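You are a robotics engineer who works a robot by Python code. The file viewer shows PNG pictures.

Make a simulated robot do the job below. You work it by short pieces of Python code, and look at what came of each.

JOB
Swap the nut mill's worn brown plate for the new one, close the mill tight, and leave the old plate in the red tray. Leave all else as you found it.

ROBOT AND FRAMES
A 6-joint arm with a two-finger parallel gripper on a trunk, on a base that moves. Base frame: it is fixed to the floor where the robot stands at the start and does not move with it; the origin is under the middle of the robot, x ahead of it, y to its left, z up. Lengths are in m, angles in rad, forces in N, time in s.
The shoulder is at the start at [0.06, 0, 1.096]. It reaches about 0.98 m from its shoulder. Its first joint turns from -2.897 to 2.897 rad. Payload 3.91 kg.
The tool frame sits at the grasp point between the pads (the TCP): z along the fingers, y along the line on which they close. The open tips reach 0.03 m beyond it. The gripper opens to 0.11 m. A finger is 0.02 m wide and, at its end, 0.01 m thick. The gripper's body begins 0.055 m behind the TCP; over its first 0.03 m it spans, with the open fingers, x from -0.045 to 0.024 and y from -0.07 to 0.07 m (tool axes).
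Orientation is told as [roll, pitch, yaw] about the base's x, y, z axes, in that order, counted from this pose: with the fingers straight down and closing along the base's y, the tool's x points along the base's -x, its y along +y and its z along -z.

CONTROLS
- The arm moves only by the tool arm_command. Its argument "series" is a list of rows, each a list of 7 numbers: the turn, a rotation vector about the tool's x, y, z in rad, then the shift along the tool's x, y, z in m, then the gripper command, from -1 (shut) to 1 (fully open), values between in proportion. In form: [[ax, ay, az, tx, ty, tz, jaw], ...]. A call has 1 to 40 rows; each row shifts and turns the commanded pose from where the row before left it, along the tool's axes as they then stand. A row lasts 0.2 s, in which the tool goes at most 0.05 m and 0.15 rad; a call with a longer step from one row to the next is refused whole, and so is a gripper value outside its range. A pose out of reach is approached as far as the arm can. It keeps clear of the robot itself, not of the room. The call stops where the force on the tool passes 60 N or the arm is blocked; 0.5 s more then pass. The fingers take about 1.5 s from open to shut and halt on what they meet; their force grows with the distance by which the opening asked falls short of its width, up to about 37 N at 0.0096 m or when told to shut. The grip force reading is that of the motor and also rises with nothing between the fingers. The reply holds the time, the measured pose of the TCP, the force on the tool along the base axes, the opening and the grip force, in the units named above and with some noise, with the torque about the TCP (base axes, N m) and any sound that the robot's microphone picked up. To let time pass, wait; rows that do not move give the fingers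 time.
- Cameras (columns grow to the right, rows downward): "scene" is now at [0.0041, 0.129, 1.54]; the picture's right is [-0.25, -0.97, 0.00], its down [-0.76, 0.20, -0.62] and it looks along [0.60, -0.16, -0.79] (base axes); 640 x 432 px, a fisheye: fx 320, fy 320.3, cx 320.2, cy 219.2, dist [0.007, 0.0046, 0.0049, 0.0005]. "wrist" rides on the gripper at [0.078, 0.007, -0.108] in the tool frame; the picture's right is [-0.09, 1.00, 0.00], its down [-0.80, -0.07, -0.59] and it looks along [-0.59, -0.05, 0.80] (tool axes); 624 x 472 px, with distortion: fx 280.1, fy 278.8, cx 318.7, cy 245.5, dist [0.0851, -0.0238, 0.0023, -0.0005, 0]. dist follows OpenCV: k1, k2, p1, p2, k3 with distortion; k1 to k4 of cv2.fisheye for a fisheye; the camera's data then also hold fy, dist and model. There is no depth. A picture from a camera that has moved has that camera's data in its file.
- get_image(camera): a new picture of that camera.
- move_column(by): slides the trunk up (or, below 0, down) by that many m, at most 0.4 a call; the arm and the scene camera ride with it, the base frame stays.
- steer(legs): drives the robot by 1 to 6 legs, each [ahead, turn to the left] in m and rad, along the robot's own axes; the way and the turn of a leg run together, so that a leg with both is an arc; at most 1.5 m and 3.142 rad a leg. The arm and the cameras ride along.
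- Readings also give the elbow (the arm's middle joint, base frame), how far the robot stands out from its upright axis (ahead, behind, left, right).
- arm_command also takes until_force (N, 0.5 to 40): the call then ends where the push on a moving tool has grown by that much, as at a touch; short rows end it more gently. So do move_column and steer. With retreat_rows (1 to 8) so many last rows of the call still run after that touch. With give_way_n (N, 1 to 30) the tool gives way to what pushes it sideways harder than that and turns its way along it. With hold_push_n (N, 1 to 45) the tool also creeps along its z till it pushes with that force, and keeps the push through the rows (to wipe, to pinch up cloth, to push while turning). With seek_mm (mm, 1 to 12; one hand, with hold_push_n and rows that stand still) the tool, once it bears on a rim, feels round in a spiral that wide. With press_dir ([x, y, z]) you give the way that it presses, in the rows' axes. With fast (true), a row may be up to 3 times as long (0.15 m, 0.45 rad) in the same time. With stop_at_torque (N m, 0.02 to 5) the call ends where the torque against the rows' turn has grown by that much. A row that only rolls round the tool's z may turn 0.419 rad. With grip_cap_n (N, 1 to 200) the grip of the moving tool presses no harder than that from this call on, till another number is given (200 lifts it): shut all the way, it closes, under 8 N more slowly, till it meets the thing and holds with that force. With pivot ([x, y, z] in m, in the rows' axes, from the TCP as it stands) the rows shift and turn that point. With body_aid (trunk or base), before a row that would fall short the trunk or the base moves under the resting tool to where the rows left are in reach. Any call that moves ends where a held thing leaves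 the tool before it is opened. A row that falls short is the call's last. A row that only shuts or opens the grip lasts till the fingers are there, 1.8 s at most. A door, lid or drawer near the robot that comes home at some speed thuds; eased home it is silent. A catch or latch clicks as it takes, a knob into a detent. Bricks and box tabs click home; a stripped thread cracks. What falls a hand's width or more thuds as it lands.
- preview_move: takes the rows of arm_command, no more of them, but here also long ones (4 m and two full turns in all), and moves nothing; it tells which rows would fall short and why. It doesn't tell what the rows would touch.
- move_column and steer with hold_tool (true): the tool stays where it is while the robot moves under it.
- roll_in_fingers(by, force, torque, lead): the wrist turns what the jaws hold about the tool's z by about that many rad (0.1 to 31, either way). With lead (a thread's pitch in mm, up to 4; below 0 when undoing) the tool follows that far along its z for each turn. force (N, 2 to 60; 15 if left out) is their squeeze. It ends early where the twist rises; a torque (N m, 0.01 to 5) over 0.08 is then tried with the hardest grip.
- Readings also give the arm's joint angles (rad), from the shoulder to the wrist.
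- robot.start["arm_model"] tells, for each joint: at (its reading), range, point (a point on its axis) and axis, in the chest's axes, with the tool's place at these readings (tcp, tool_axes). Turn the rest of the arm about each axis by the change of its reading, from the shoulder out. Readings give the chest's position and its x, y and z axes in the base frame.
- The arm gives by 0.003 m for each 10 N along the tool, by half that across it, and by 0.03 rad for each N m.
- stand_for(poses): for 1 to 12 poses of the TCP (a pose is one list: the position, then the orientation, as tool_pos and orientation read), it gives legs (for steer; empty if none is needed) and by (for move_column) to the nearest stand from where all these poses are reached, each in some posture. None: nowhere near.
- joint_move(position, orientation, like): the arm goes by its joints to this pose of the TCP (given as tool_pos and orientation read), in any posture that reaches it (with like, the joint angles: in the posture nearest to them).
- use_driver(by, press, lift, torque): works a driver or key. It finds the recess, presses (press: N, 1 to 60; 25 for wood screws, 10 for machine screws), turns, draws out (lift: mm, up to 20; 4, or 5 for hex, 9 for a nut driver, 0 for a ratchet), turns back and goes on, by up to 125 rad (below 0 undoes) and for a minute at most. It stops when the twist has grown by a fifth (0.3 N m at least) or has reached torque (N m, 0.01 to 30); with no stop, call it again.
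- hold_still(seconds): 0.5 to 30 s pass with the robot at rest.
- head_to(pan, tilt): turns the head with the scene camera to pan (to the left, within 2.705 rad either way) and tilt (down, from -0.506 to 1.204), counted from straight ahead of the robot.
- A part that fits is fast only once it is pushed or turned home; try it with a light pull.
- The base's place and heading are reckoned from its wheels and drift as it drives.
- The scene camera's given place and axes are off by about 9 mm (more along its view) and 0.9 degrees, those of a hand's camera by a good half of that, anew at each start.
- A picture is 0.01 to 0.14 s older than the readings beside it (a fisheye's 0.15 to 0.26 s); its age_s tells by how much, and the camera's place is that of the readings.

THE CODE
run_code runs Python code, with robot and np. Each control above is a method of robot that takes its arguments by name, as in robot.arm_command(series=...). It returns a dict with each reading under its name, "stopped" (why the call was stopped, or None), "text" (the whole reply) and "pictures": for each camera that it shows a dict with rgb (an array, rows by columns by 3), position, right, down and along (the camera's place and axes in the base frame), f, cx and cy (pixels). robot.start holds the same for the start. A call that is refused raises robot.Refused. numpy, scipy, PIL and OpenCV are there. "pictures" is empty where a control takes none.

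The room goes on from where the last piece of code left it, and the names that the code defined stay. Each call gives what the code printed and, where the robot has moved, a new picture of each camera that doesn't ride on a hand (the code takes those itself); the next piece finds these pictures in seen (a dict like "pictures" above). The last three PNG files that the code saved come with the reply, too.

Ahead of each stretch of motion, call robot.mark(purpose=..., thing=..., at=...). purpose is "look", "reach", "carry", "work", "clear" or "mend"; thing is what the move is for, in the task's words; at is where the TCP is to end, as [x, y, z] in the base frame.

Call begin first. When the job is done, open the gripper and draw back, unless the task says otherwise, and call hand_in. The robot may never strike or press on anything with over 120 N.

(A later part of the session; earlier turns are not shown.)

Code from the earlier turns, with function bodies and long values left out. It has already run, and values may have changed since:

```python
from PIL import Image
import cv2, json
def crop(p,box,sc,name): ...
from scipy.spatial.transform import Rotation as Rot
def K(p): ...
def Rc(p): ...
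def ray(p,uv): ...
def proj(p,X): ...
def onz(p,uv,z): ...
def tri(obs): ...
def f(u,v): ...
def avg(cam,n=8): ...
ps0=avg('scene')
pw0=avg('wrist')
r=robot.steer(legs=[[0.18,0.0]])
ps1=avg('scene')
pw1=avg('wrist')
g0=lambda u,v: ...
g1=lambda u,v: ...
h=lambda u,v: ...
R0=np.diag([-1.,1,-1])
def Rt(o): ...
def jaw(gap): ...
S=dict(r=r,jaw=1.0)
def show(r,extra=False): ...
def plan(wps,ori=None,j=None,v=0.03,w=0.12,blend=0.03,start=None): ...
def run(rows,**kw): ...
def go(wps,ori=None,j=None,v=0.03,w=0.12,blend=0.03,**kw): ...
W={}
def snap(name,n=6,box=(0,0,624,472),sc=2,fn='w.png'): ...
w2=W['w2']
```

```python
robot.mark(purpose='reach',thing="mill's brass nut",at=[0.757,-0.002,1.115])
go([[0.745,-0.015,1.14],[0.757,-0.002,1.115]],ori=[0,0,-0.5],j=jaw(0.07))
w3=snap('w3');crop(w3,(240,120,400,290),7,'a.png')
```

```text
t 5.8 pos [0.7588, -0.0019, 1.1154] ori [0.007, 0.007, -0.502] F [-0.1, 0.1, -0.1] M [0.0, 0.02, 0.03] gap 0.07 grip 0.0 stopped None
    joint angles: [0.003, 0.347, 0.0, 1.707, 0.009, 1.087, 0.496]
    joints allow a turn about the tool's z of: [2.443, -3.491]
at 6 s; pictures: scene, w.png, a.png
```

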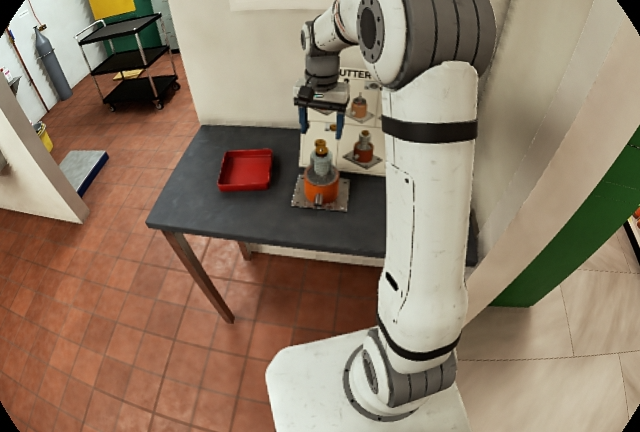

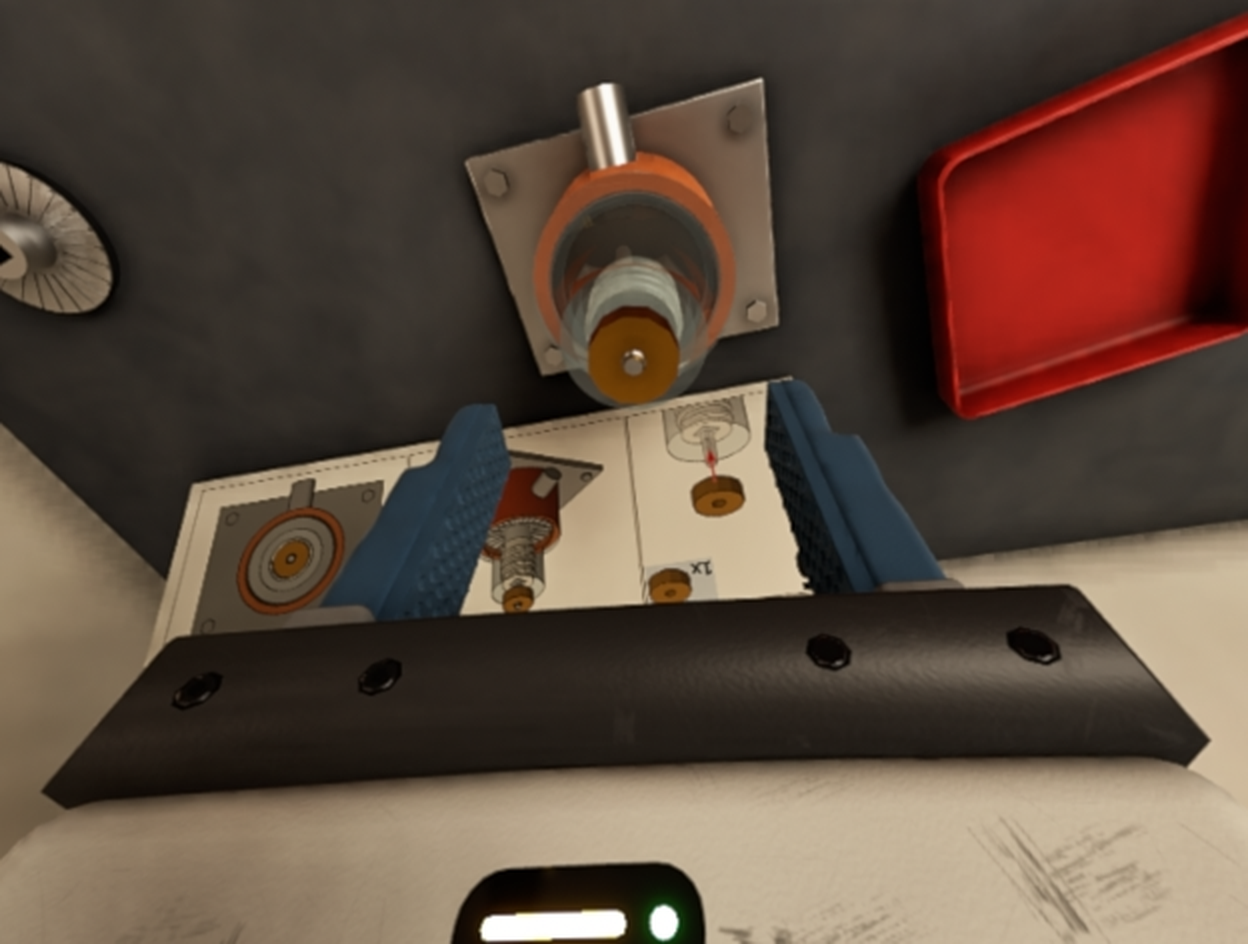

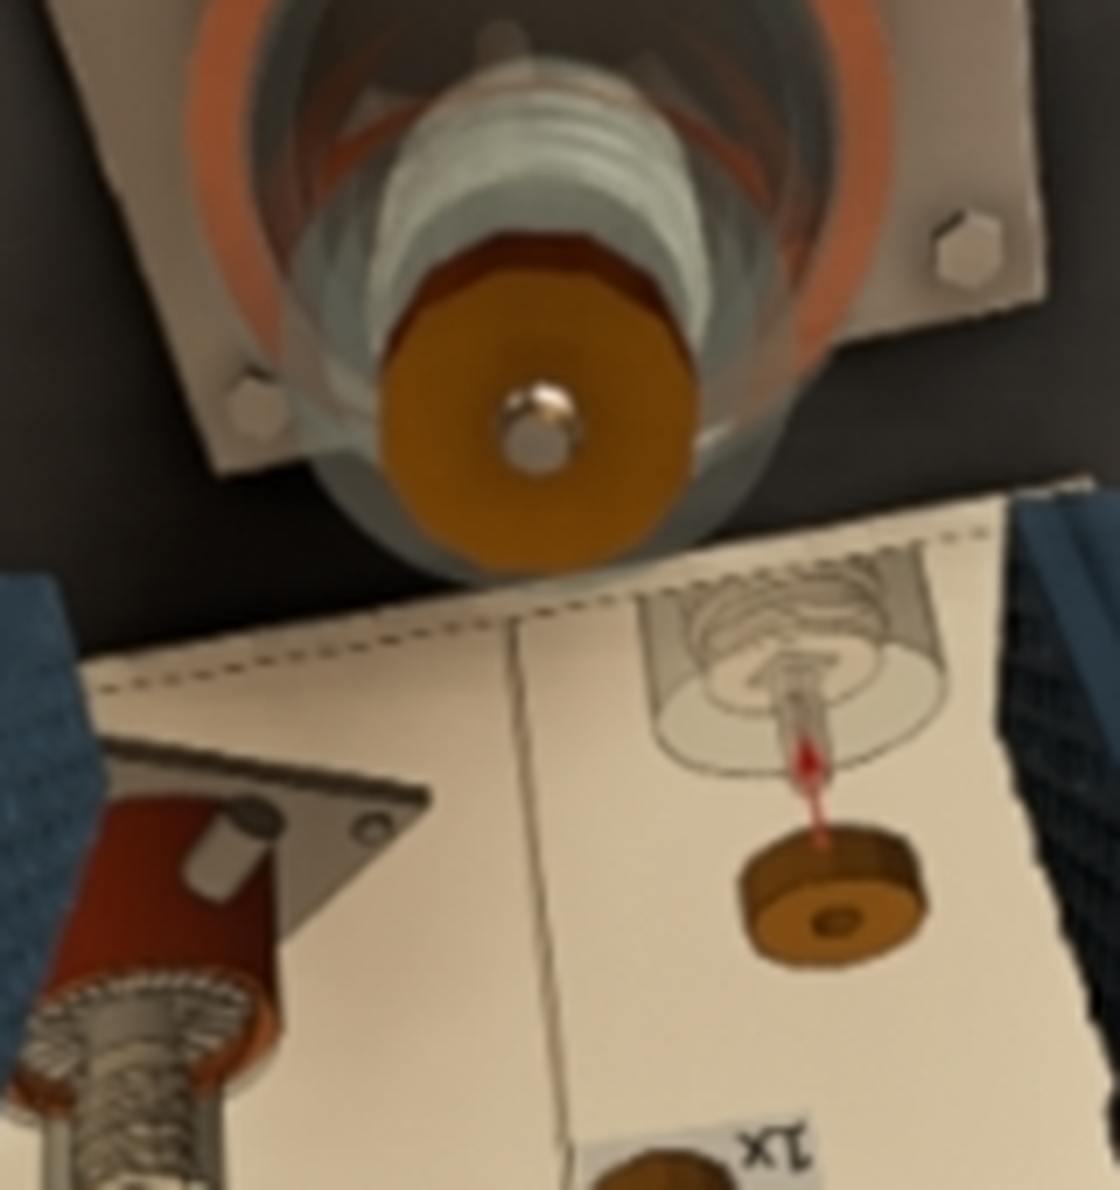

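```python
for i in range(4):
    q=robot.get_image(camera='wrist');p=q['pictures']['wrist'];print(p['position'],p['along'],q['text'],q['taken'])
for k,p in W.items():
    R=Rt(p['to']);print(k,R.T@(p['position']-p['tp']),(R.T@Rc(p)).T.ravel())
from PIL import ImageDraw
def patches(items,r=9,sc=14,fn='a.png',cols=5):
    n=len(items);rows=(n+cols-1)//cols;sz=(2*r+1)*sc
    im=Image.new('RGB',(cols*(sz+4),rows*(sz+4)),'white')
    for i,(p,uv,lab) in enumerate(items):
        M=np.array([[sc,0,sz/2-.5-uv[0]*sc],[0,sc,sz/2-.5-uv[1]*sc]],float)
        a=cv2.warpAffine(p['rgb'],M,(sz,sz),flags=cv2.INTER_CUBIC).astype(float);a=(a-a.min())/(a.max()-a.min()+1e-6);a=(255*a**.8).astype(np.uint8)
        t=Image.fromarray(a);d=ImageDraw.Draw(t);c=sz/2-.5
        d.line([c-8,c,c+8,c],fill='cyan');d.line([c,c-8,c,c+8],fill='cyan');d.text((2,2),f'{lab} {uv[0]:.1f},{uv[1]:.1f}',fill='yellow')
        im.paste(t,((i%cols)*(sz+4),(i//cols)*(sz+4)))
    im.save(fn)
OB={('w1','hole'):(230+42.8-.5,120+52.6-.5),('w2','hole'):h(211,127),
('w1','FL'):h(1139,505),('w2','FL'):h(933,216),('w3','FL'):h(763,78),
('w1','BR'):h(836,579),('w2','BR'):h(655,386),('w3','BR'):h(541,375.5),
('w2','FR'):h(676,197),('w3','FR'):h(465,160),
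('w1','cBR'):h(473,529),('w2','cBR'):h(279,390),('w3','cBR'):h(192,484),
('w2','tip'):(310+793/7-.5,80+945/7-.5),('w3','tip'):(240+536/7-.5,120+445/7-.5),
('w2','bFL'):(310+993/7-.5,80+283/7-.5),('w3','bFL'):h(739,120),
('w1','bBR'):h(861,576),('w2','bBR'):(310+193/7-.5,80+749/7-.5),('w3','bBR'):(240+256/7-.5,120+408/7-.5),
('w2','bFR'):(310+264/7-.5,80+226/7-.5),('w3','bFR'):h(495,183)}
patches([(W[k[0]],uv,k[0]+k[1]) for k,uv in OB.items()])
im=Image.new('RGB',(1400,1200))
for i,(p,b) in enumerate([(W['w2'],(200,190,270,250)),(W['w2'],(370,180,440,240)),(W['w1'],(165,190,235,250)),(pw0,(405,175,475,235))]):
    im.paste(Image.fromarray((255*(p['rgb']/255.)**.6).astype(np.uint8)).crop(b).resize((700,600),Image.BICUBIC),((i%2)*700,(i//2)*600))
im.save('b.png')
```

```text
[0.6941 0.0414 1.2238] [ 0.4934 -0.3238 -0.8073] taken 
[0.6941 0.0414 1.2238] [ 0.4934 -0.3238 -0.8073] taken 
[0.6941 0.0414 1.2238] [ 0.4934 -0.3238 -0.8073] taken 
[0.6941 0.0414 1.2238] [ 0.4934 -0.3238 -0.8073] taken 
w1 [ 0.0774  0.0063 -0.1099] [-0.088   0.9961  0.0002 -0.8003 -0.0705 -0.5954 -0.5931 -0.0527  0.8035]
w2 [ 0.0776  0.0069 -0.1089] [-0.0878  0.9961  0.0007 -0.8009 -0.0702 -0.5946 -0.5923 -0.0528  0.8041]
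w3 [ 0.0783  0.0076 -0.1078] [-0.0873  0.9962 -0.     -0.7998 -0.0702 -0.5962 -0.594  -0.0521  0.8028]
at 6 s; pictures: a.png, b.png
```

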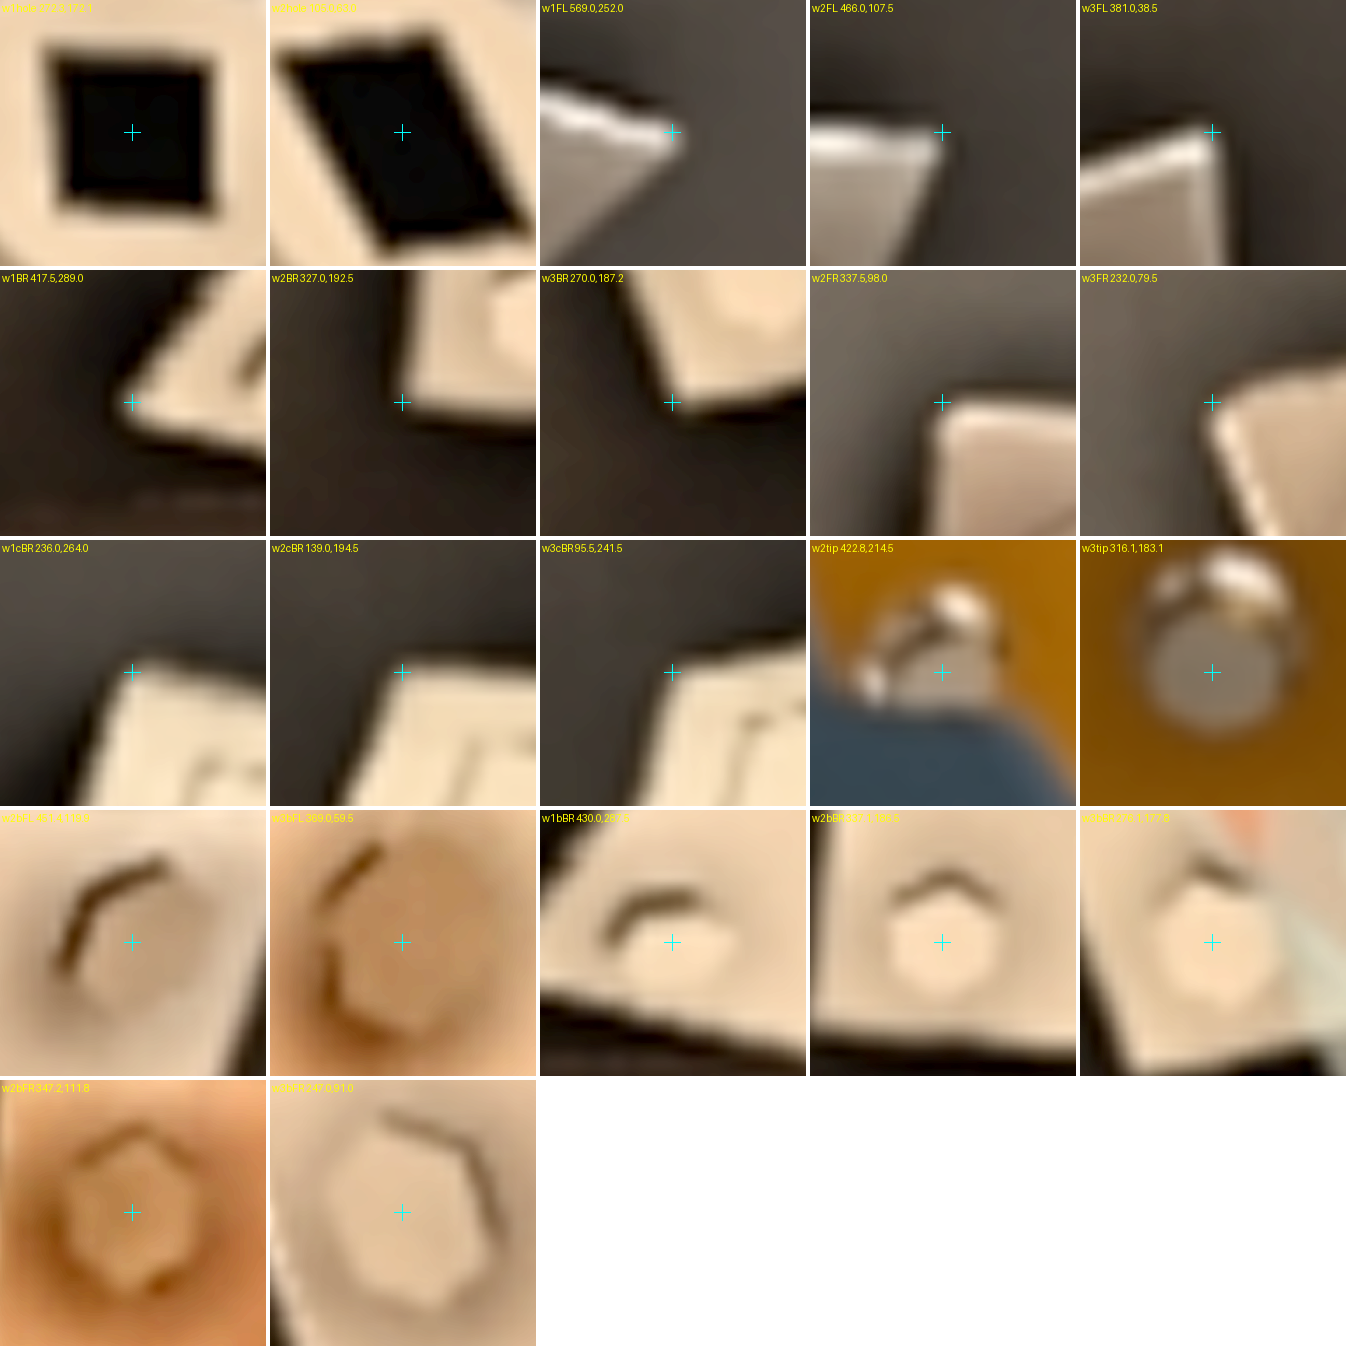

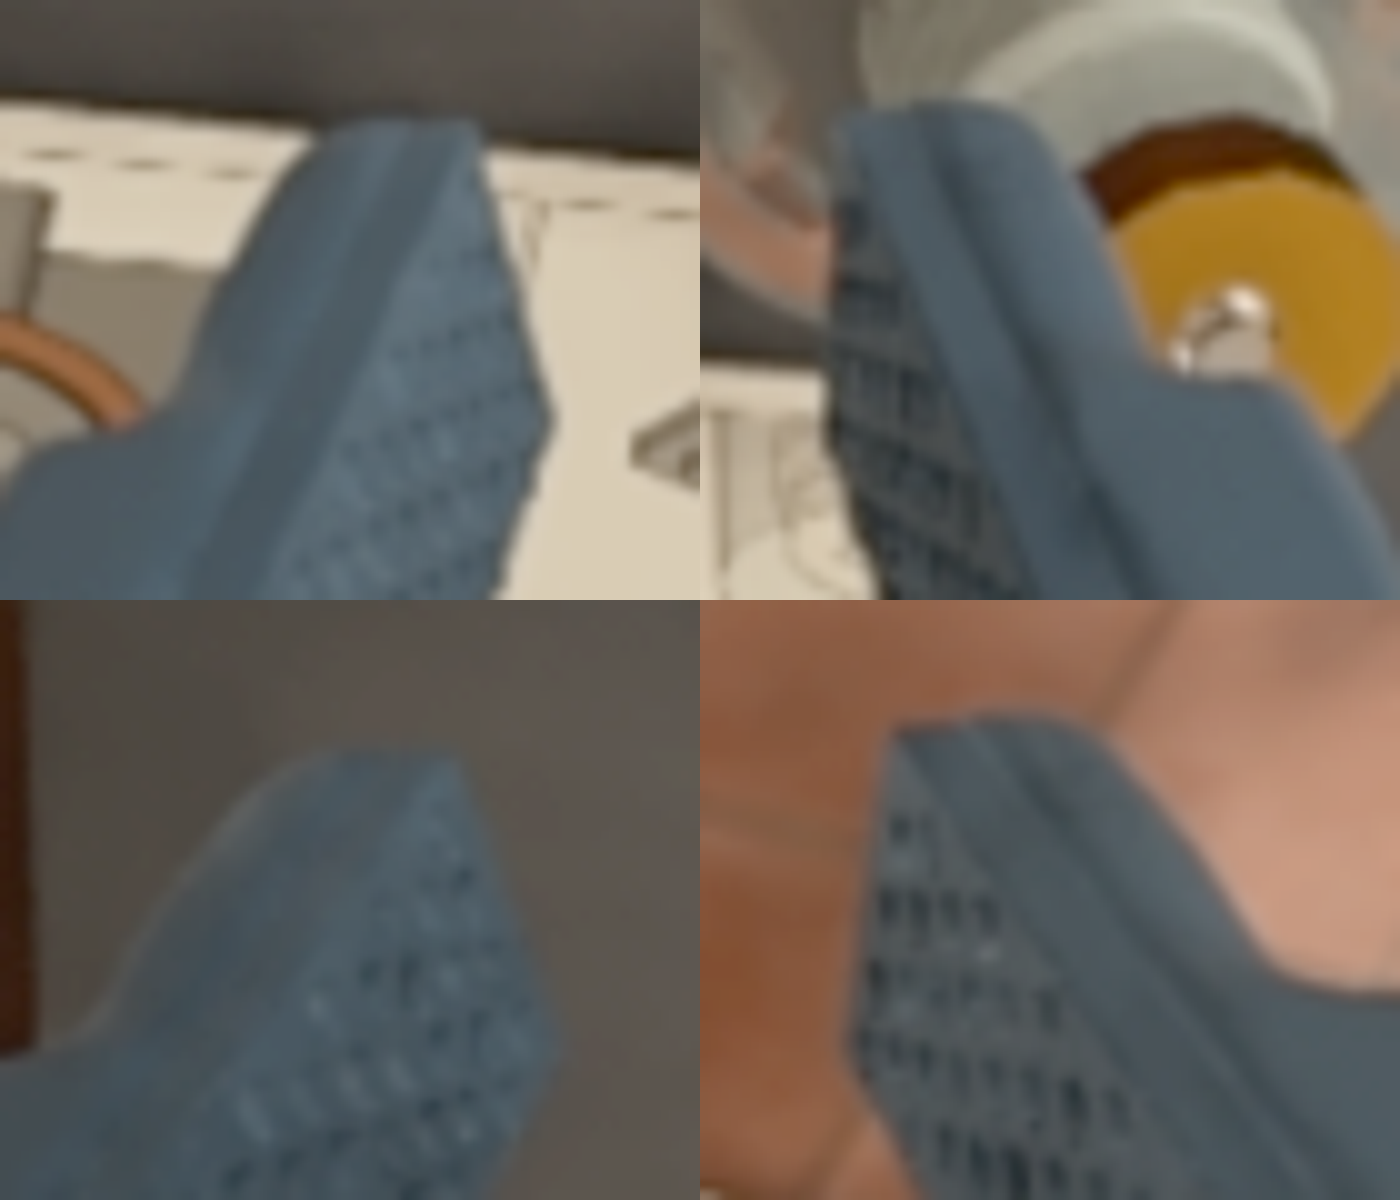

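```python
from scipy.optimize import least_squares
def adj(k,du,dv): OB[k]=(OB[k][0]+du,OB[k][1]+dv)
adj(('w1','FL'),1.0,0.6);adj(('w2','FL'),0,1.1);adj(('w3','FL'),-.2,.8);adj(('w1','BR'),-1,.7);adj(('w2','BR'),-.1,.8);adj(('w3','BR'),.3,1.0)
adj(('w2','FR'),0,.7);adj(('w3','FR'),-.1,.4);adj(('w1','cBR'),-.5,-1);adj(('w2','cBR'),-.5,-.7);adj(('w3','cBR'),0,-.3);adj(('w2','tip'),.1,1.2);adj(('w3','tip'),.2,0)
adj(('w2','bFL'),.7,.4);adj(('w3','bFL'),.7,-.5);adj(('w1','bBR'),.4,.6);adj(('w3','bBR'),.3,.2);adj(('w3','bFR'),.3,.3);adj(('w2','hole'),.2,.9);adj(('w1','hole'),.1,.1)
FT=[(+1,-.035,(247.1,201.7)),(-1,-.035,(255.1,231.5)),(1,.035,(382.8,190.7)),(-1,.035,(381.8,221.5)),(1,-.0552,(210.3,205.2)),(-1,-.0552,(220.8,234.5)),(1,.0552,(423.5,187.3)),(-1,.0552,(418.9,219.7))]
LOG=[(p['tp'],p['to'],p['position'],Rc(p)) for p in W.values()]+[(np.array(robot.start['tool_pos']),robot.start['orientation'],pw0['position'],Rc(pw0))]
C={}
def mount():
    t=[Rt(o).T@(c-tp) for tp,o,c,R in LOG]+[np.array([.078,.007,-.108])]*3
    C['t0']=np.mean(t,0);C['R0']=Rot.from_matrix([Rt(o).T@R for tp,o,c,R in LOG]).mean().as_matrix()
mount()
def toolpose(p):
    R=Rot.from_matrix(Rc(p)@C['R0'].T).as_matrix();return p['position']-R@C['t0'],R
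def cal(p,x=None):
    x=C['x'] if x is None else x
    t,R=toolpose(p);q=dict(p);q['position']=t+R@(C['t0']+x[:3]);M=R@C['R0']@Rot.from_rotvec(x[3:6]).as_matrix();q['right'],q['down'],q['along']=M.T;return q
def toolcam(p,x=None):
    x=C['x'] if x is None else x
    q=dict(p);q['position']=C['t0']+x[:3];q['right'],q['down'],q['along']=(C['R0']@Rot.from_rotvec(x[3:6]).as_matrix()).T;return q
def BA(useft=True,verbose=True):
    names=sorted({k[1] for k in OB if sum(kk[1]==k[1] for kk in OB)>1})
    X0=[tri([(W[k[0]],uv) for k,uv in OB.items() if k[1]==n])[0] for n in names]
    def res(x):
        o=list(x[:3]/.004)+list(x[3:6]/.007)+[(x[6]-.01)/.001,(x[7]-.03)/.001];X=dict(zip(names,x[8:].reshape(-1,3)))
        cs={k:cal(W[k],x) for k in {k[0] for k in OB}}
        for k,uv in OB.items():
            if k[1] in X:o+=list((proj(cs[k[0]],X[k[1]])-uv)/.4)
        if useft:
            q=toolcam(w3,x)
            for s,y,uv in FT:o+=list((proj(q,[s*x[6],y,x[7]])-uv)/.5)
        return np.array(o)
    s=least_squares(res,np.r_[np.zeros(6),.01,.03,np.ravel(X0)],x_scale=1e-3,loss='soft_l1',f_scale=2)
    sd=np.sqrt(np.diag(np.linalg.inv(s.jac.T@s.jac)))
    C['x']=s.x[:6];C['X']=dict(zip(names,s.x[8:].reshape(-1,3)))
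    print('x',s.x[:8],'\nsd',sd[:8],'rms',np.sqrt(np.mean(s.fun**2)))
    if verbose:
        for i,n in enumerate(names):print(n,C['X'][n],sd[8+3*i:11+3*i])
    return s
BA(False);s=BA(True);print(s.fun.round(1))
```

```text
x [-0.0041  0.0032 -0.0006  0.0016 -0.0068  0.0014  0.01    0.03  ] 
sd [0.0023 0.0025 0.004  0.0047 0.0042 0.0026 0.001  0.001 ] rms 0.42170628635141777
BR [ 0.7909 -0.0935  0.8916] [0.0018 0.0014 0.0044]
FL [0.7342 0.0889 0.8939] [0.0024 0.0018 0.0045]
FR [ 0.68   -0.0496  0.8905] [0.0022 0.0015 0.0047]
bBR [ 0.7829 -0.0764  0.8972] [0.0019 0.0014 0.0043]
bFL [0.7414 0.0733 0.8965] [0.0022 0.0019 0.0051]
bFR [ 0.6957 -0.0422  0.8957] [0.0021 0.0015 0.0047]
cBR [ 0.7198 -0.3518  0.8867] [0.0015 0.0013 0.0045]
hole [ 0.5825 -0.2688  0.9107] [0.002  0.0016 0.0042]
tip [ 0.7625 -0.0021  1.047 ] [0.0018 0.0018 0.0043]
x [-0.0032  0.0018  0.0056  0.0034 -0.0038  0.0009  0.0094  0.0296] 
sd [0.0005 0.0004 0.0011 0.0038 0.0021 0.0016 0.0001 0.001 ] rms 0.6453674954091475
BR [ 0.7897 -0.0934  0.8847] [0.0007 0.0006 0.0017]
FL [0.7324 0.0892 0.8875] [0.0007 0.0007 0.0019]
FR [ 0.6785 -0.0498  0.883 ] [0.0008 0.0006 0.0021]
bBR [ 0.7816 -0.0763  0.8903] [0.0007 0.0006 0.0017]
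bFL [0.7398 0.0736 0.8893] [0.0008 0.0008 0.0026]
bFR [ 0.6942 -0.0423  0.8883] [0.0008 0.0006 0.0022]
cBR [ 0.7191 -0.3523  0.879 ] [0.0009 0.0008 0.0017]
hole [ 0.5813 -0.2694  0.9038] [0.0009 0.0006 0.0015]
tip [ 0.7611 -0.0023  1.0403] [0.0005 0.0003 0.0014]
[-0.8  0.4  1.4  0.5 -0.5  0.1 -0.6 -0.4  0.2 -0.2 -0.2  0.3 -0.4  0.4
 -0.2  0.5  0.1 -0.8 -0.2 -0.1  0.7 -0.4 -0.3  0.5  0.2 -0.4 -0.   0.4
 -0.3 -0.4  1.4 -0.3 -0.7  0.8  0.2 -0.8  0.   0.6  0.1 -0.2 -0.   0.2
 -0.2 -0.5  1.2  0.3 -0.7  0.3 -0.   0.   0.  -0.   1.5  0.3  1.8  0.1
 -0.2  0.5 -1.4  1.4 -1.5 -1.  -0.7 -0.7  0.4  0.1  0.1 -0.9]
at 6 s; pictures: none, as the robot has not moved
```

```python
def circ(c,r,z,n=48,ph=0): t=np.linspace(0,2*np.pi,n+1)+ph;return np.c_[c[0]+r*np.cos(t),c[1]+r*np.sin(t),np.full(n+1,z)]
def over(p,curves,box,sc,fn=None,gam=.8,dots=True):
    im=Image.fromarray((255*(p['rgb']/255.)**gam).astype(np.uint8)).crop(box);im=im.resize((im.width*sc,im.height*sc),Image.BICUBIC);d=ImageDraw.Draw(im)
    cols=['cyan','lime','yellow','magenta','blue','white','red']
    for i,c in enumerate(curves):
        u=(proj(p,np.array(c).reshape(-1,3))-box[:2]+.5)*sc-.5
        if dots:
            for a in u:d.ellipse([a[0]-1.2,a[1]-1.2,a[0]+1.2,a[1]+1.2],fill=cols[i%7])
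        else:d.line([tuple(a) for a in u],fill=cols[i%7])
    if fn:im.save(fn)
    return im
c3=cal(w3);c2=cal(w2);A=C['X']['tip'][:2]
k3=lambda u,v:(240+u/7-.5,120+v/7-.5)
def rz(p,uv,r,A):
    d=ray(p,uv);o=p['position'];a=d[:2]@d[:2];b=2*d[:2]@(o[:2]-A);c=(o[:2]-A)@(o[:2]-A)-r*r;D=max(b*b-4*a*c,0)
    return o[2]+d[2]*(-b-np.sqrt(D))/2/a,o[2]+d[2]*(-b+np.sqrt(D))/2/a
for z in(1.036,1.038,1.04):print(z,[np.linalg.norm(onz(c3,k3(*uv),z)[:2]-A).round(4) for uv in[(380,420),(698,420),(545,267),(530,573)]])
print(rz(c3,k3(545,231),.015,A))
cv=[circ(A,.015,1.037),circ(A,.015,1.027),circ(A,.026,1.027),circ(A,.045,.96)]
over(c3,cv,(255,75,380,215),8,'a.png');over(c2,cv,(340,110,460,235),8,'b.png');
```

```text
1.036 [np.float64(0.0154), np.float64(0.0157), np.float64(0.0159), np.float64(0.0157)]
1.038 [np.float64(0.0153), np.float64(0.0156), np.float64(0.0165), np.float64(0.0147)]
1.04 [np.float64(0.0152), np.float64(0.0156), np.float64(0.0172), np.float64(0.0137)]
(np.float64(1.022863248771477), np.float64(0.9286241603362031))
at 6 s; pictures: a.png, b.png
```

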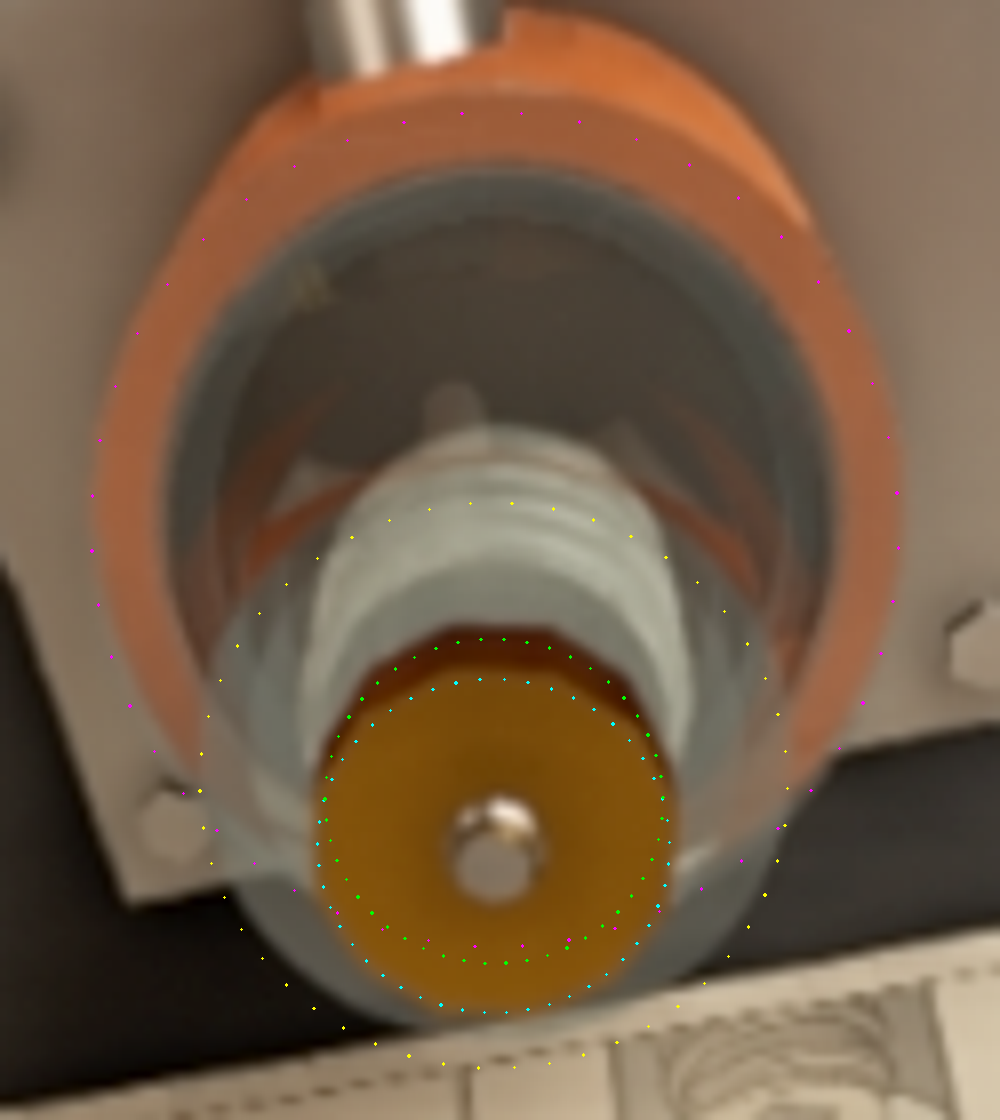

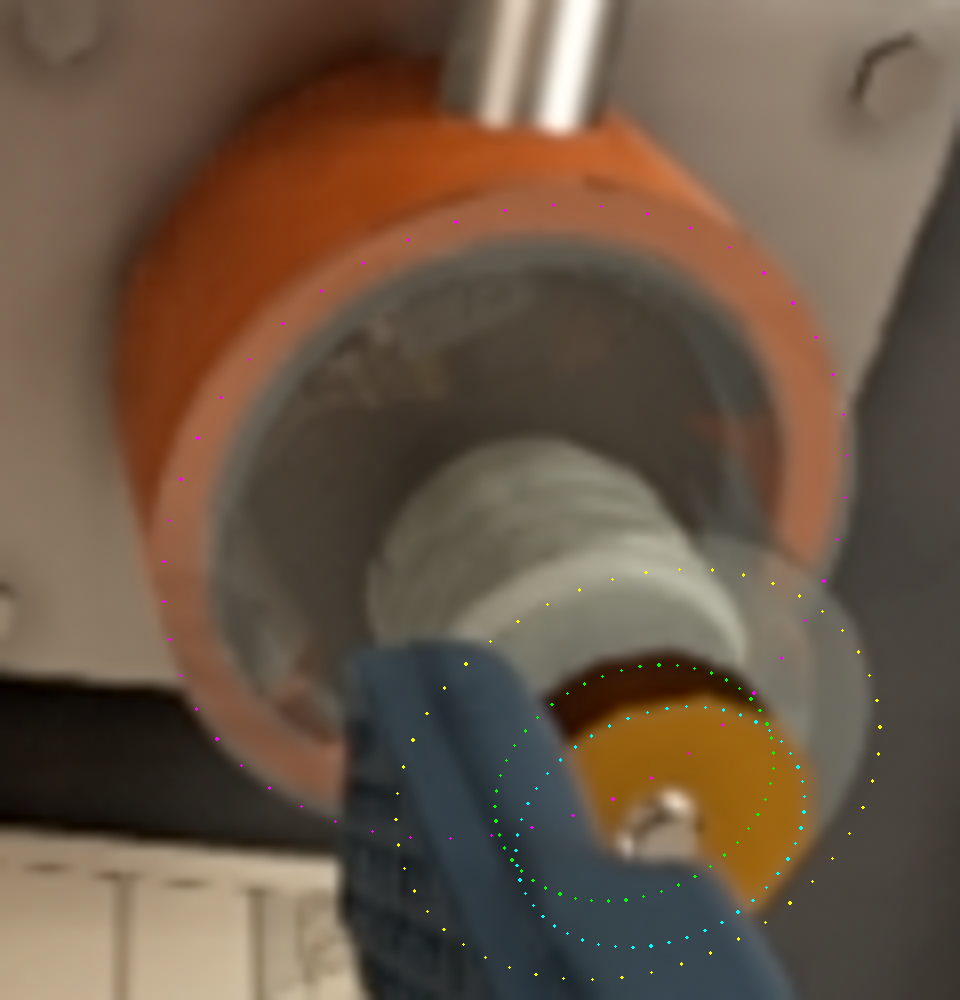

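```python
kk=lambda u,v:(255+u/8-.5,75+v/8-.5)
an=[np.degrees(np.arctan2(*(onz(c3,kk(*uv),1.026)[:2]-A)[::-1])) for uv in[(457,625),(548,627),(375,665),(630,677)]]
print(an,[(a+15)%30-30 for a in an])
def now():
    p=robot.get_image(camera='wrist')['pictures']['wrist'];t,R=toolpose(p);return t,Rot.from_matrix(R@R0).as_euler('xyz'),p
def after(r):
    S['r']=r;show(r);t,o,p=now();LOG.append((np.array(r['tool_pos']),r['orientation'],p['position'],Rc(p)));print('   fine pose',t,o);return r
def run(rows,**kw):
    r=robot.arm_command(series=rows,**kw);S['jaw']=rows[-1][6];return after(r)
def go(wps,ori=None,j=None,v=0.03,w=0.12,blend=0.03,start=None,**kw): return run(plan(wps,ori,j,v,w,blend,start=now()[:2] if start is None else start),**kw)
for k in W: t,R=toolpose(W[k]);print(k,t,Rot.from_matrix(R@R0).as_euler('xyz'))
yawn=np.radians(np.mean([(a+15+15)%30-15-30 for a in an]));print(yawn)
robot.mark(purpose='reach',thing="mill's brass nut",at=[A[0],A[1],1.054])
go([[A[0],A[1],1.054]],ori=[0,0,yawn],j=jaw(0.046),v=0.015)
w4=snap('w4');
```

```text
[np.float64(157.1049332141587), np.float64(129.69498279850941), np.float64(-174.77366538585525), np.float64(100.41366628321336)] [np.float64(-7.895066785841294), np.float64(-5.305017201490585), np.float64(-9.773665385855253), np.float64(-4.5863337167866405)]
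w1 [ 0.5484 -0.2188  1.0843] [-0.0003  0.0005 -0.0005]
w2 [ 0.6891 -0.0751  1.1504] [-0.0056  0.0025 -0.2002]
w3 [ 0.7589 -0.001   1.1149] [ 0.007   0.0054 -0.5018]
-0.6438523236091126
t 7.6 pos [0.7607, -0.0038, 1.0532] ori [0.001, -0.001, -0.637] F [0.2, 0.2, -0.5] M [0.01, -0.01, 0.02] gap 0.0459 grip 0.0 stopped None
    joint angles: [0.003, 0.419, 0.0, 1.78, -0.002, 0.941, 0.635]
    joints allow a turn about the tool's z of: [2.269, -3.665]
   fine pose [ 0.7623 -0.0032  1.0553] [-0.0014 -0.0015 -0.6375]
at 8 s; pictures: scene, w.png
```

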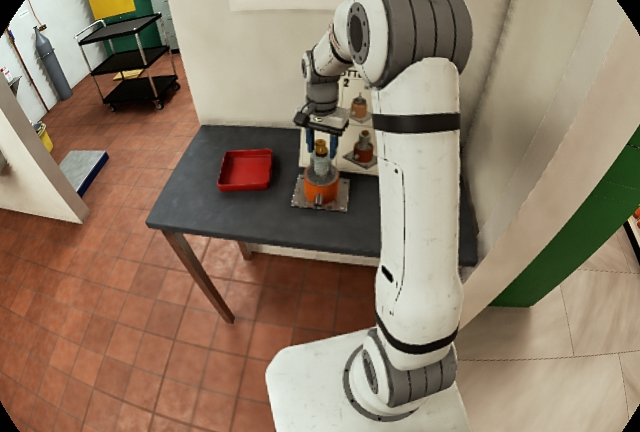

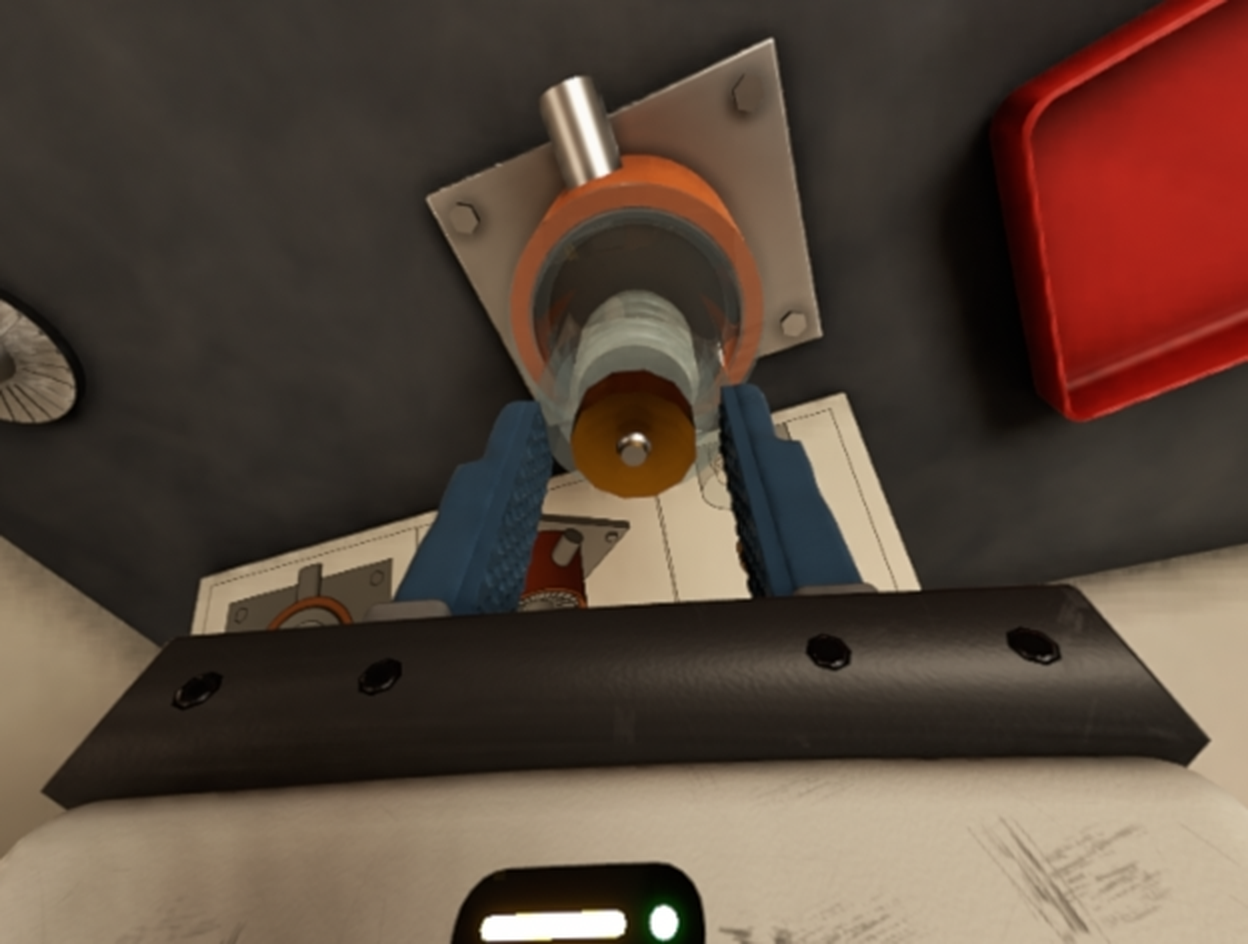

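```python
c4=cal(w4)
it=[(w4,proj(c4,C['X'][n]),n) for n in['FL','FR','bFL','bFR','cBR','tip']]
it+=[(w3,k3(1046,300),'BL3'),(w4,h(822,336),'BL4'),(w3,k3(972,253),'bBL3'),(w4,h(793,324),'bBL4')]
patches(it)
over(c4,[circ(A,.016,1.036,12,np.radians(-6.9)),circ(A,.016,1.026,12,np.radians(-6.9)),circ(A,.026,1.018)],(255,150,380,270),8,'b.png');
```

```text
at 8 s; pictures: a.png, b.png
```

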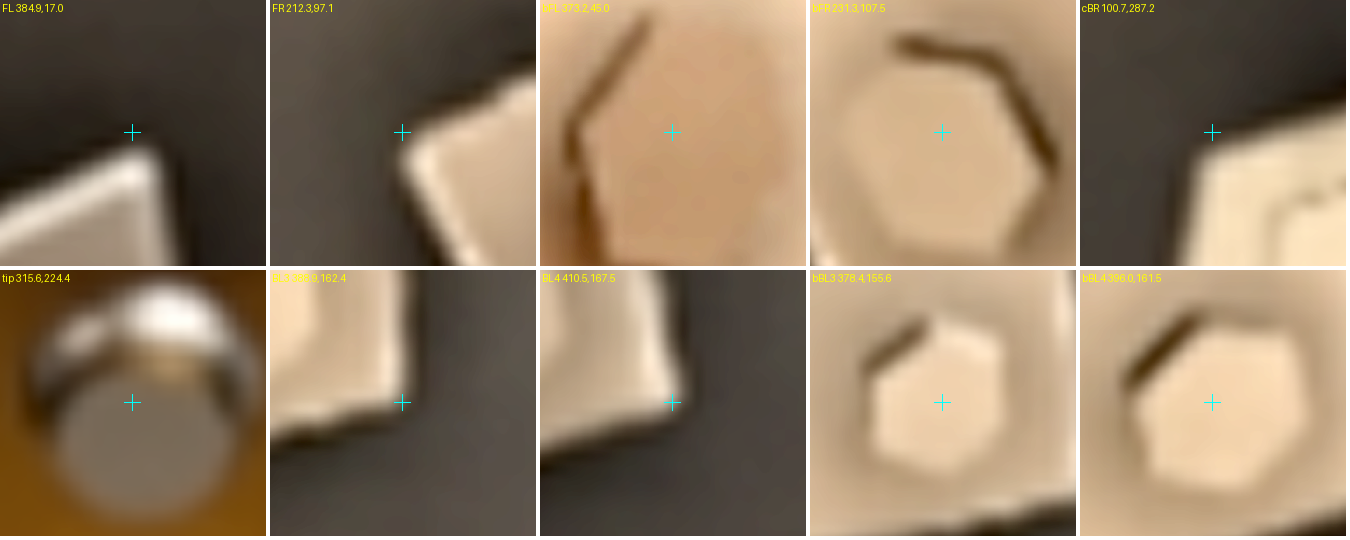

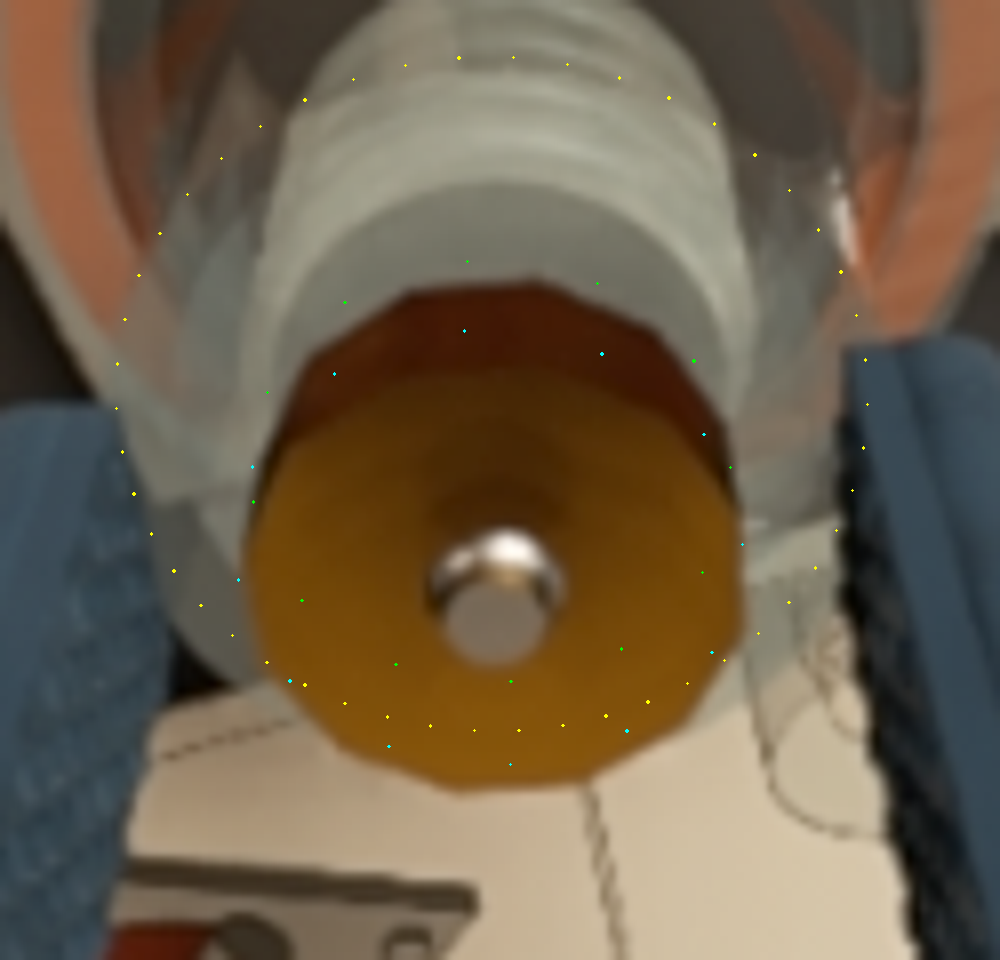

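```python
print(toolpose(w4)[0],now()[:2])
for i in range(3):
    r=robot.hold_still(seconds=0.5);after(r);print(r['chest position'],r['trunk travel left (down, up)'],r['robot x, y, heading'])
p=avg('wrist',4)
print(cv2.phaseCorrelate(cv2.cvtColor(w4['rgb'],7)[10:260,200:430].astype(np.float32),cv2.cvtColor(p['rgb'],7)[10:260,200:430].astype(np.float32)))
```

```text
[ 0.7623 -0.0032  1.0553] (array([ 0.7623, -0.0032,  1.0553]), array([-0.0014, -0.0015, -0.6375]))
t 8.1 pos [0.7606, -0.0037, 1.0535] ori [0.001, -0.001, -0.637] F [0.2, 0.0, -0.5] M [0.01, 0.0, 0.04] gap 0.0459 grip 0.1 stopped None
    mean force: [-0.19, 0.0, -0.27]
    joint angles: [0.003, 0.419, 0.0, 1.78, -0.002, 0.941, 0.634]
   fine pose [ 0.7623 -0.0031  1.0555] [-0.0012 -0.0017 -0.6368]
[0.1807, -0.0022, 1.0958] [-0.521, 0.089] [0.1802, 0.0012, -0.001]
t 8.6 pos [0.7607, -0.0037, 1.0535] ori [0.001, -0.001, -0.637] F [-0.6, -0.2, -0.5] M [-0.01, -0.01, 0.01] gap 0.0459 grip 0.0 stopped None
    mean force: [-0.44, -0.42, 0.13]
    joint angles: [0.003, 0.419, 0.0, 1.778, -0.002, 0.941, 0.634]
   fine pose [ 0.7623 -0.0032  1.0555] [-0.0013 -0.0016 -0.6368]
[0.1807, -0.0022, 1.0958] [-0.521, 0.089] [0.1802, 0.0012, -0.001]
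t 9.1 pos [0.7607, -0.0037, 1.0535] ori [0.001, -0.001, -0.637] F [-0.6, 1.5, 0.1] M [-0.04, 0.04, 0.0] gap 0.0459 grip 0.1 stopped None
    mean force: [0.1, -0.26, 0.13]
    joint angles: [0.003, 0.419, 0.0, 1.778, -0.002, 0.941, 0.634]
   fine pose [ 0.7623 -0.0032  1.0555] [-0.0013 -0.0016 -0.6367]
[0.1807, -0.0022, 1.0958] [-0.521, 0.089] [0.1802, 0.0012, -0.001]
((0.034657661283560515, 0.007657476387535667), 0.9912914256413777)
at 9 s; pictures: scene
```

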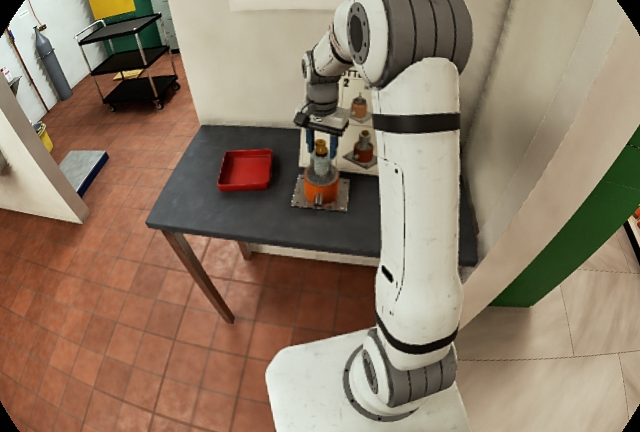

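```python
def setob(v,n,uv,px,py,r=9,sc=14): OB[(v,n)]=(uv[0]+(px%270-132.5)/sc,uv[1]+(py%270-132.5)/sc)
for (p,uv,n),xy in zip(it[:6],[(150,152),(400,156),(682,146),(943,158),(1198,153),(144,445)]): setob('w4',n,uv,*xy)
del OB[('w4','bFL')]
setob('w3','BL',it[6][1],401,406);setob('w4','BL',it[7][1],682,409);setob('w3','bBL',it[8][1],937,398);setob('w4','bBL',it[9][1],1221,407)
def meanpose(p,wt=.5):
    t,R=toolpose(p);R2=Rt(p['to']);return (1-wt)*t+wt*p['tp'],R@Rot.from_rotvec(wt*Rot.from_matrix(R.T@R2).as_rotvec()).as_matrix()
def camat(p,t,R,x=None):
    x=C['x'] if x is None else x
    q=dict(p);q['position']=t+R@(C['t0']+x[:3]);q['right'],q['down'],q['along']=(R@C['R0']@Rot.from_rotvec(x[3:6]).as_matrix()).T;q['T']=t;q['R']=R;return q
def BA(wt=.5,verbose=True,sp=.0005,sr=.0008):
    names=sorted({k[1] for k in OB if sum(kk[1]==k[1] for kk in OB)>1});views=sorted({k[0] for k in OB});nv=len(views)
    X0=[tri([(W[k[0]],uv) for k,uv in OB.items() if k[1]==n])[0] for n in names];mp={v:meanpose(W[v],wt) for v in views}
    def cams(x):
        D=x[8:8+6*nv].reshape(-1,6);return {v:camat(W[v],mp[v][0]+d[:3],Rot.from_rotvec(d[3:]).as_matrix()@mp[v][1],x) for v,d in zip(views,D)},D
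    def res(x):
        o=list(x[:3]/.004)+list(x[3:6]/.007)+[(x[6]-.01)/.001,(x[7]-.03)/.0005];X=dict(zip(names,x[8+6*nv:].reshape(-1,3)));cs,D=cams(x)
        o+=list((D/[sp,sp,sp,sr,sr,sr]).ravel())
        for v in views:
            ks=[k for k in OB if k[0]==v and k[1] in X]
            o+=list(((proj(cs[v],[X[k[1]] for k in ks])-[OB[k] for k in ks])/.35).ravel())
        q=toolcam(w3,x)
        o+=list(((proj(q,[[s*x[6],y,x[7]] for s,y,uv in FT])-[uv for s,y,uv in FT])/.6).ravel())
        for grp in(['FL','FR','BR','BL'],['bFL','bFR','bBR','bBL']):
            G=np.array([X[n] for n in grp]);o+=list((G[:,2]-G[:,2].mean())/.0002)+list((G[0]+G[2]-G[1]-G[3])[:2]/.0004)+list((G.mean(0)-X['tip'])[:2]/.0003)
        return np.array(o)
    s=least_squares(res,np.r_[np.zeros(6),.01,.03,np.zeros(6*nv),np.ravel(X0)],x_scale=1e-3,loss='soft_l1',f_scale=2)
    sd=np.sqrt(np.diag(np.linalg.inv(s.jac.T@s.jac)))
    C['x']=s.x[:6];C['X']=dict(zip(names,s.x[8+6*nv:].reshape(-1,3)));C['cams'],D=cams(s.x)
    print('wt',wt,'x',s.x[:8],'\nsd',sd[:8],'cost',s.cost)
    if verbose:
        for v,d in zip(views,D):print(v,d,C['cams'][v]['T'])
        for i,n in enumerate(names):print(n,C['X'][n])
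    return s
BA(0,False);BA(1,False);s=BA(.5)
```

```text
wt 0 x [-0.0029  0.0025  0.0062  0.0005 -0.008   0.0005  0.0094  0.0299] 
sd [0.0004 0.0003 0.0006 0.0024 0.0016 0.0016 0.0001 0.0005] cost 18.71433003111133
wt 1 x [-0.0029  0.0027  0.0061  0.0009 -0.0093  0.0011  0.0094  0.0299] 
sd [0.0004 0.0003 0.0006 0.0024 0.0016 0.0016 0.0001 0.0005] cost 15.463264788377625
wt 0.5 x [-0.0029  0.0026  0.0061  0.0007 -0.0087  0.0008  0.0094  0.0299] 
sd [0.0004 0.0003 0.0006 0.0023 0.0016 0.0016 0.0001 0.0005] cost 14.641942196692039
w1 [ 0.     -0.      0.0001 -0.0003 -0.0001  0.0001] [ 0.5483 -0.2186  1.0836]
w2 [-0.0001  0.0002 -0.0001  0.0001  0.0002  0.    ] [ 0.6889 -0.0749  1.1501]
w3 [ 0.0001  0.0001  0.0005 -0.0001 -0.0003 -0.0002] [ 0.759  -0.0014  1.1156]
w4 [-0.0001 -0.0003 -0.0004  0.0001  0.0001  0.    ] [ 0.7615 -0.0038  1.0538]
BL [0.844  0.0448 0.8852]
BR [ 0.7893 -0.0945  0.8851]
FL [0.7331 0.0885 0.8852]
FR [ 0.6784 -0.0505  0.8851]
bBL [0.8273 0.038  0.8896]
bBR [ 0.7817 -0.0776  0.8897]
bFL [0.7399 0.0723 0.8897]
bFR [ 0.6942 -0.0432  0.8897]
cBR [ 0.7177 -0.3521  0.8816]
hole [ 0.5811 -0.2697  0.9039]
tip [ 0.761  -0.0028  1.0404]
at 9 s; pictures: none, as the robot has not moved
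```

```python
A=C['X']['tip'][:2].copy()
def now():
    p=robot.get_image(camera='wrist')['pictures']['wrist'];p['tp']=np.array(S['r']['tool_pos']);p['to']=np.array(S['r']['orientation']);t,R=meanpose(p);return t,Rot.from_matrix(R@R0).as_euler('xyz'),p
def cal(p): return camat(p,*meanpose(p))
def eul(R): return Rot.from_matrix(R@R0).as_euler('xyz')
c4=C['cams']['w4']
robot.mark(purpose='reach',thing="mill's brass nut",at=[A[0],A[1],1.053])
go([[A[0],A[1],1.053]],ori=[0,0,yawn],j=jaw(0.039),start=(c4['T'],eul(c4['R'])))
w5=snap('w5',fn=None)
robot.mark(purpose='work',thing="mill's brass nut",at=[A[0],A[1],1.0545])
r=robot.roll_in_fingers(by=-6.28,force=20,torque=1.2,lead=-1.5);after(r)
w6=snap('w6')
im=Image.new('RGB',(1500,720))
for i,p in enumerate((w5,w6)): im.paste(over(cal(p),[circ(A,.016,1.036,12,np.radians(8.1)),circ(A,.016,1.026,12,np.radians(8.1)),circ(A,.026,1.018),circ(A,.003,1.0404,12)],(255,150,380,270),6),(750*i,0))
im.save('a.png')
```

```text
t 10.0 pos [0.7606, -0.0025, 1.0536] ori [0.001, -0.003, -0.645] F [0.0, -0.6, 0.1] M [-0.01, -0.02, 0.0] gap 0.039 grip 0.0 stopped None
    joint angles: [0.002, 0.419, 0.0, 1.782, -0.002, 0.939, 0.646]
    joints allow a turn about the tool's z of: [2.269, -3.665]
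   fine pose [ 0.7615 -0.0026  1.0539] [ 0.0006 -0.0027 -0.645 ]
t 23.9 pos [0.7602, -0.0016, 1.0547] ori [-0.003, 0.0, 2.481] F [0.6, 0.6, -0.8] M [0.01, 0.0, -0.03] gap 0.0471 grip 0.1 stopped None
    mean force: [-0.09, -0.08, 0.1]
    joint angles: [0.003, 0.415, 0.0, 1.782, 0.003, 0.942, -2.487]
    fingers rolled: -6.283
    strokes: 3
   fine pose [ 0.7601 -0.0018  1.0549] [-0.0027  0.0001  2.4818]
at 24 s; pictures: scene, w.png, a.png
```

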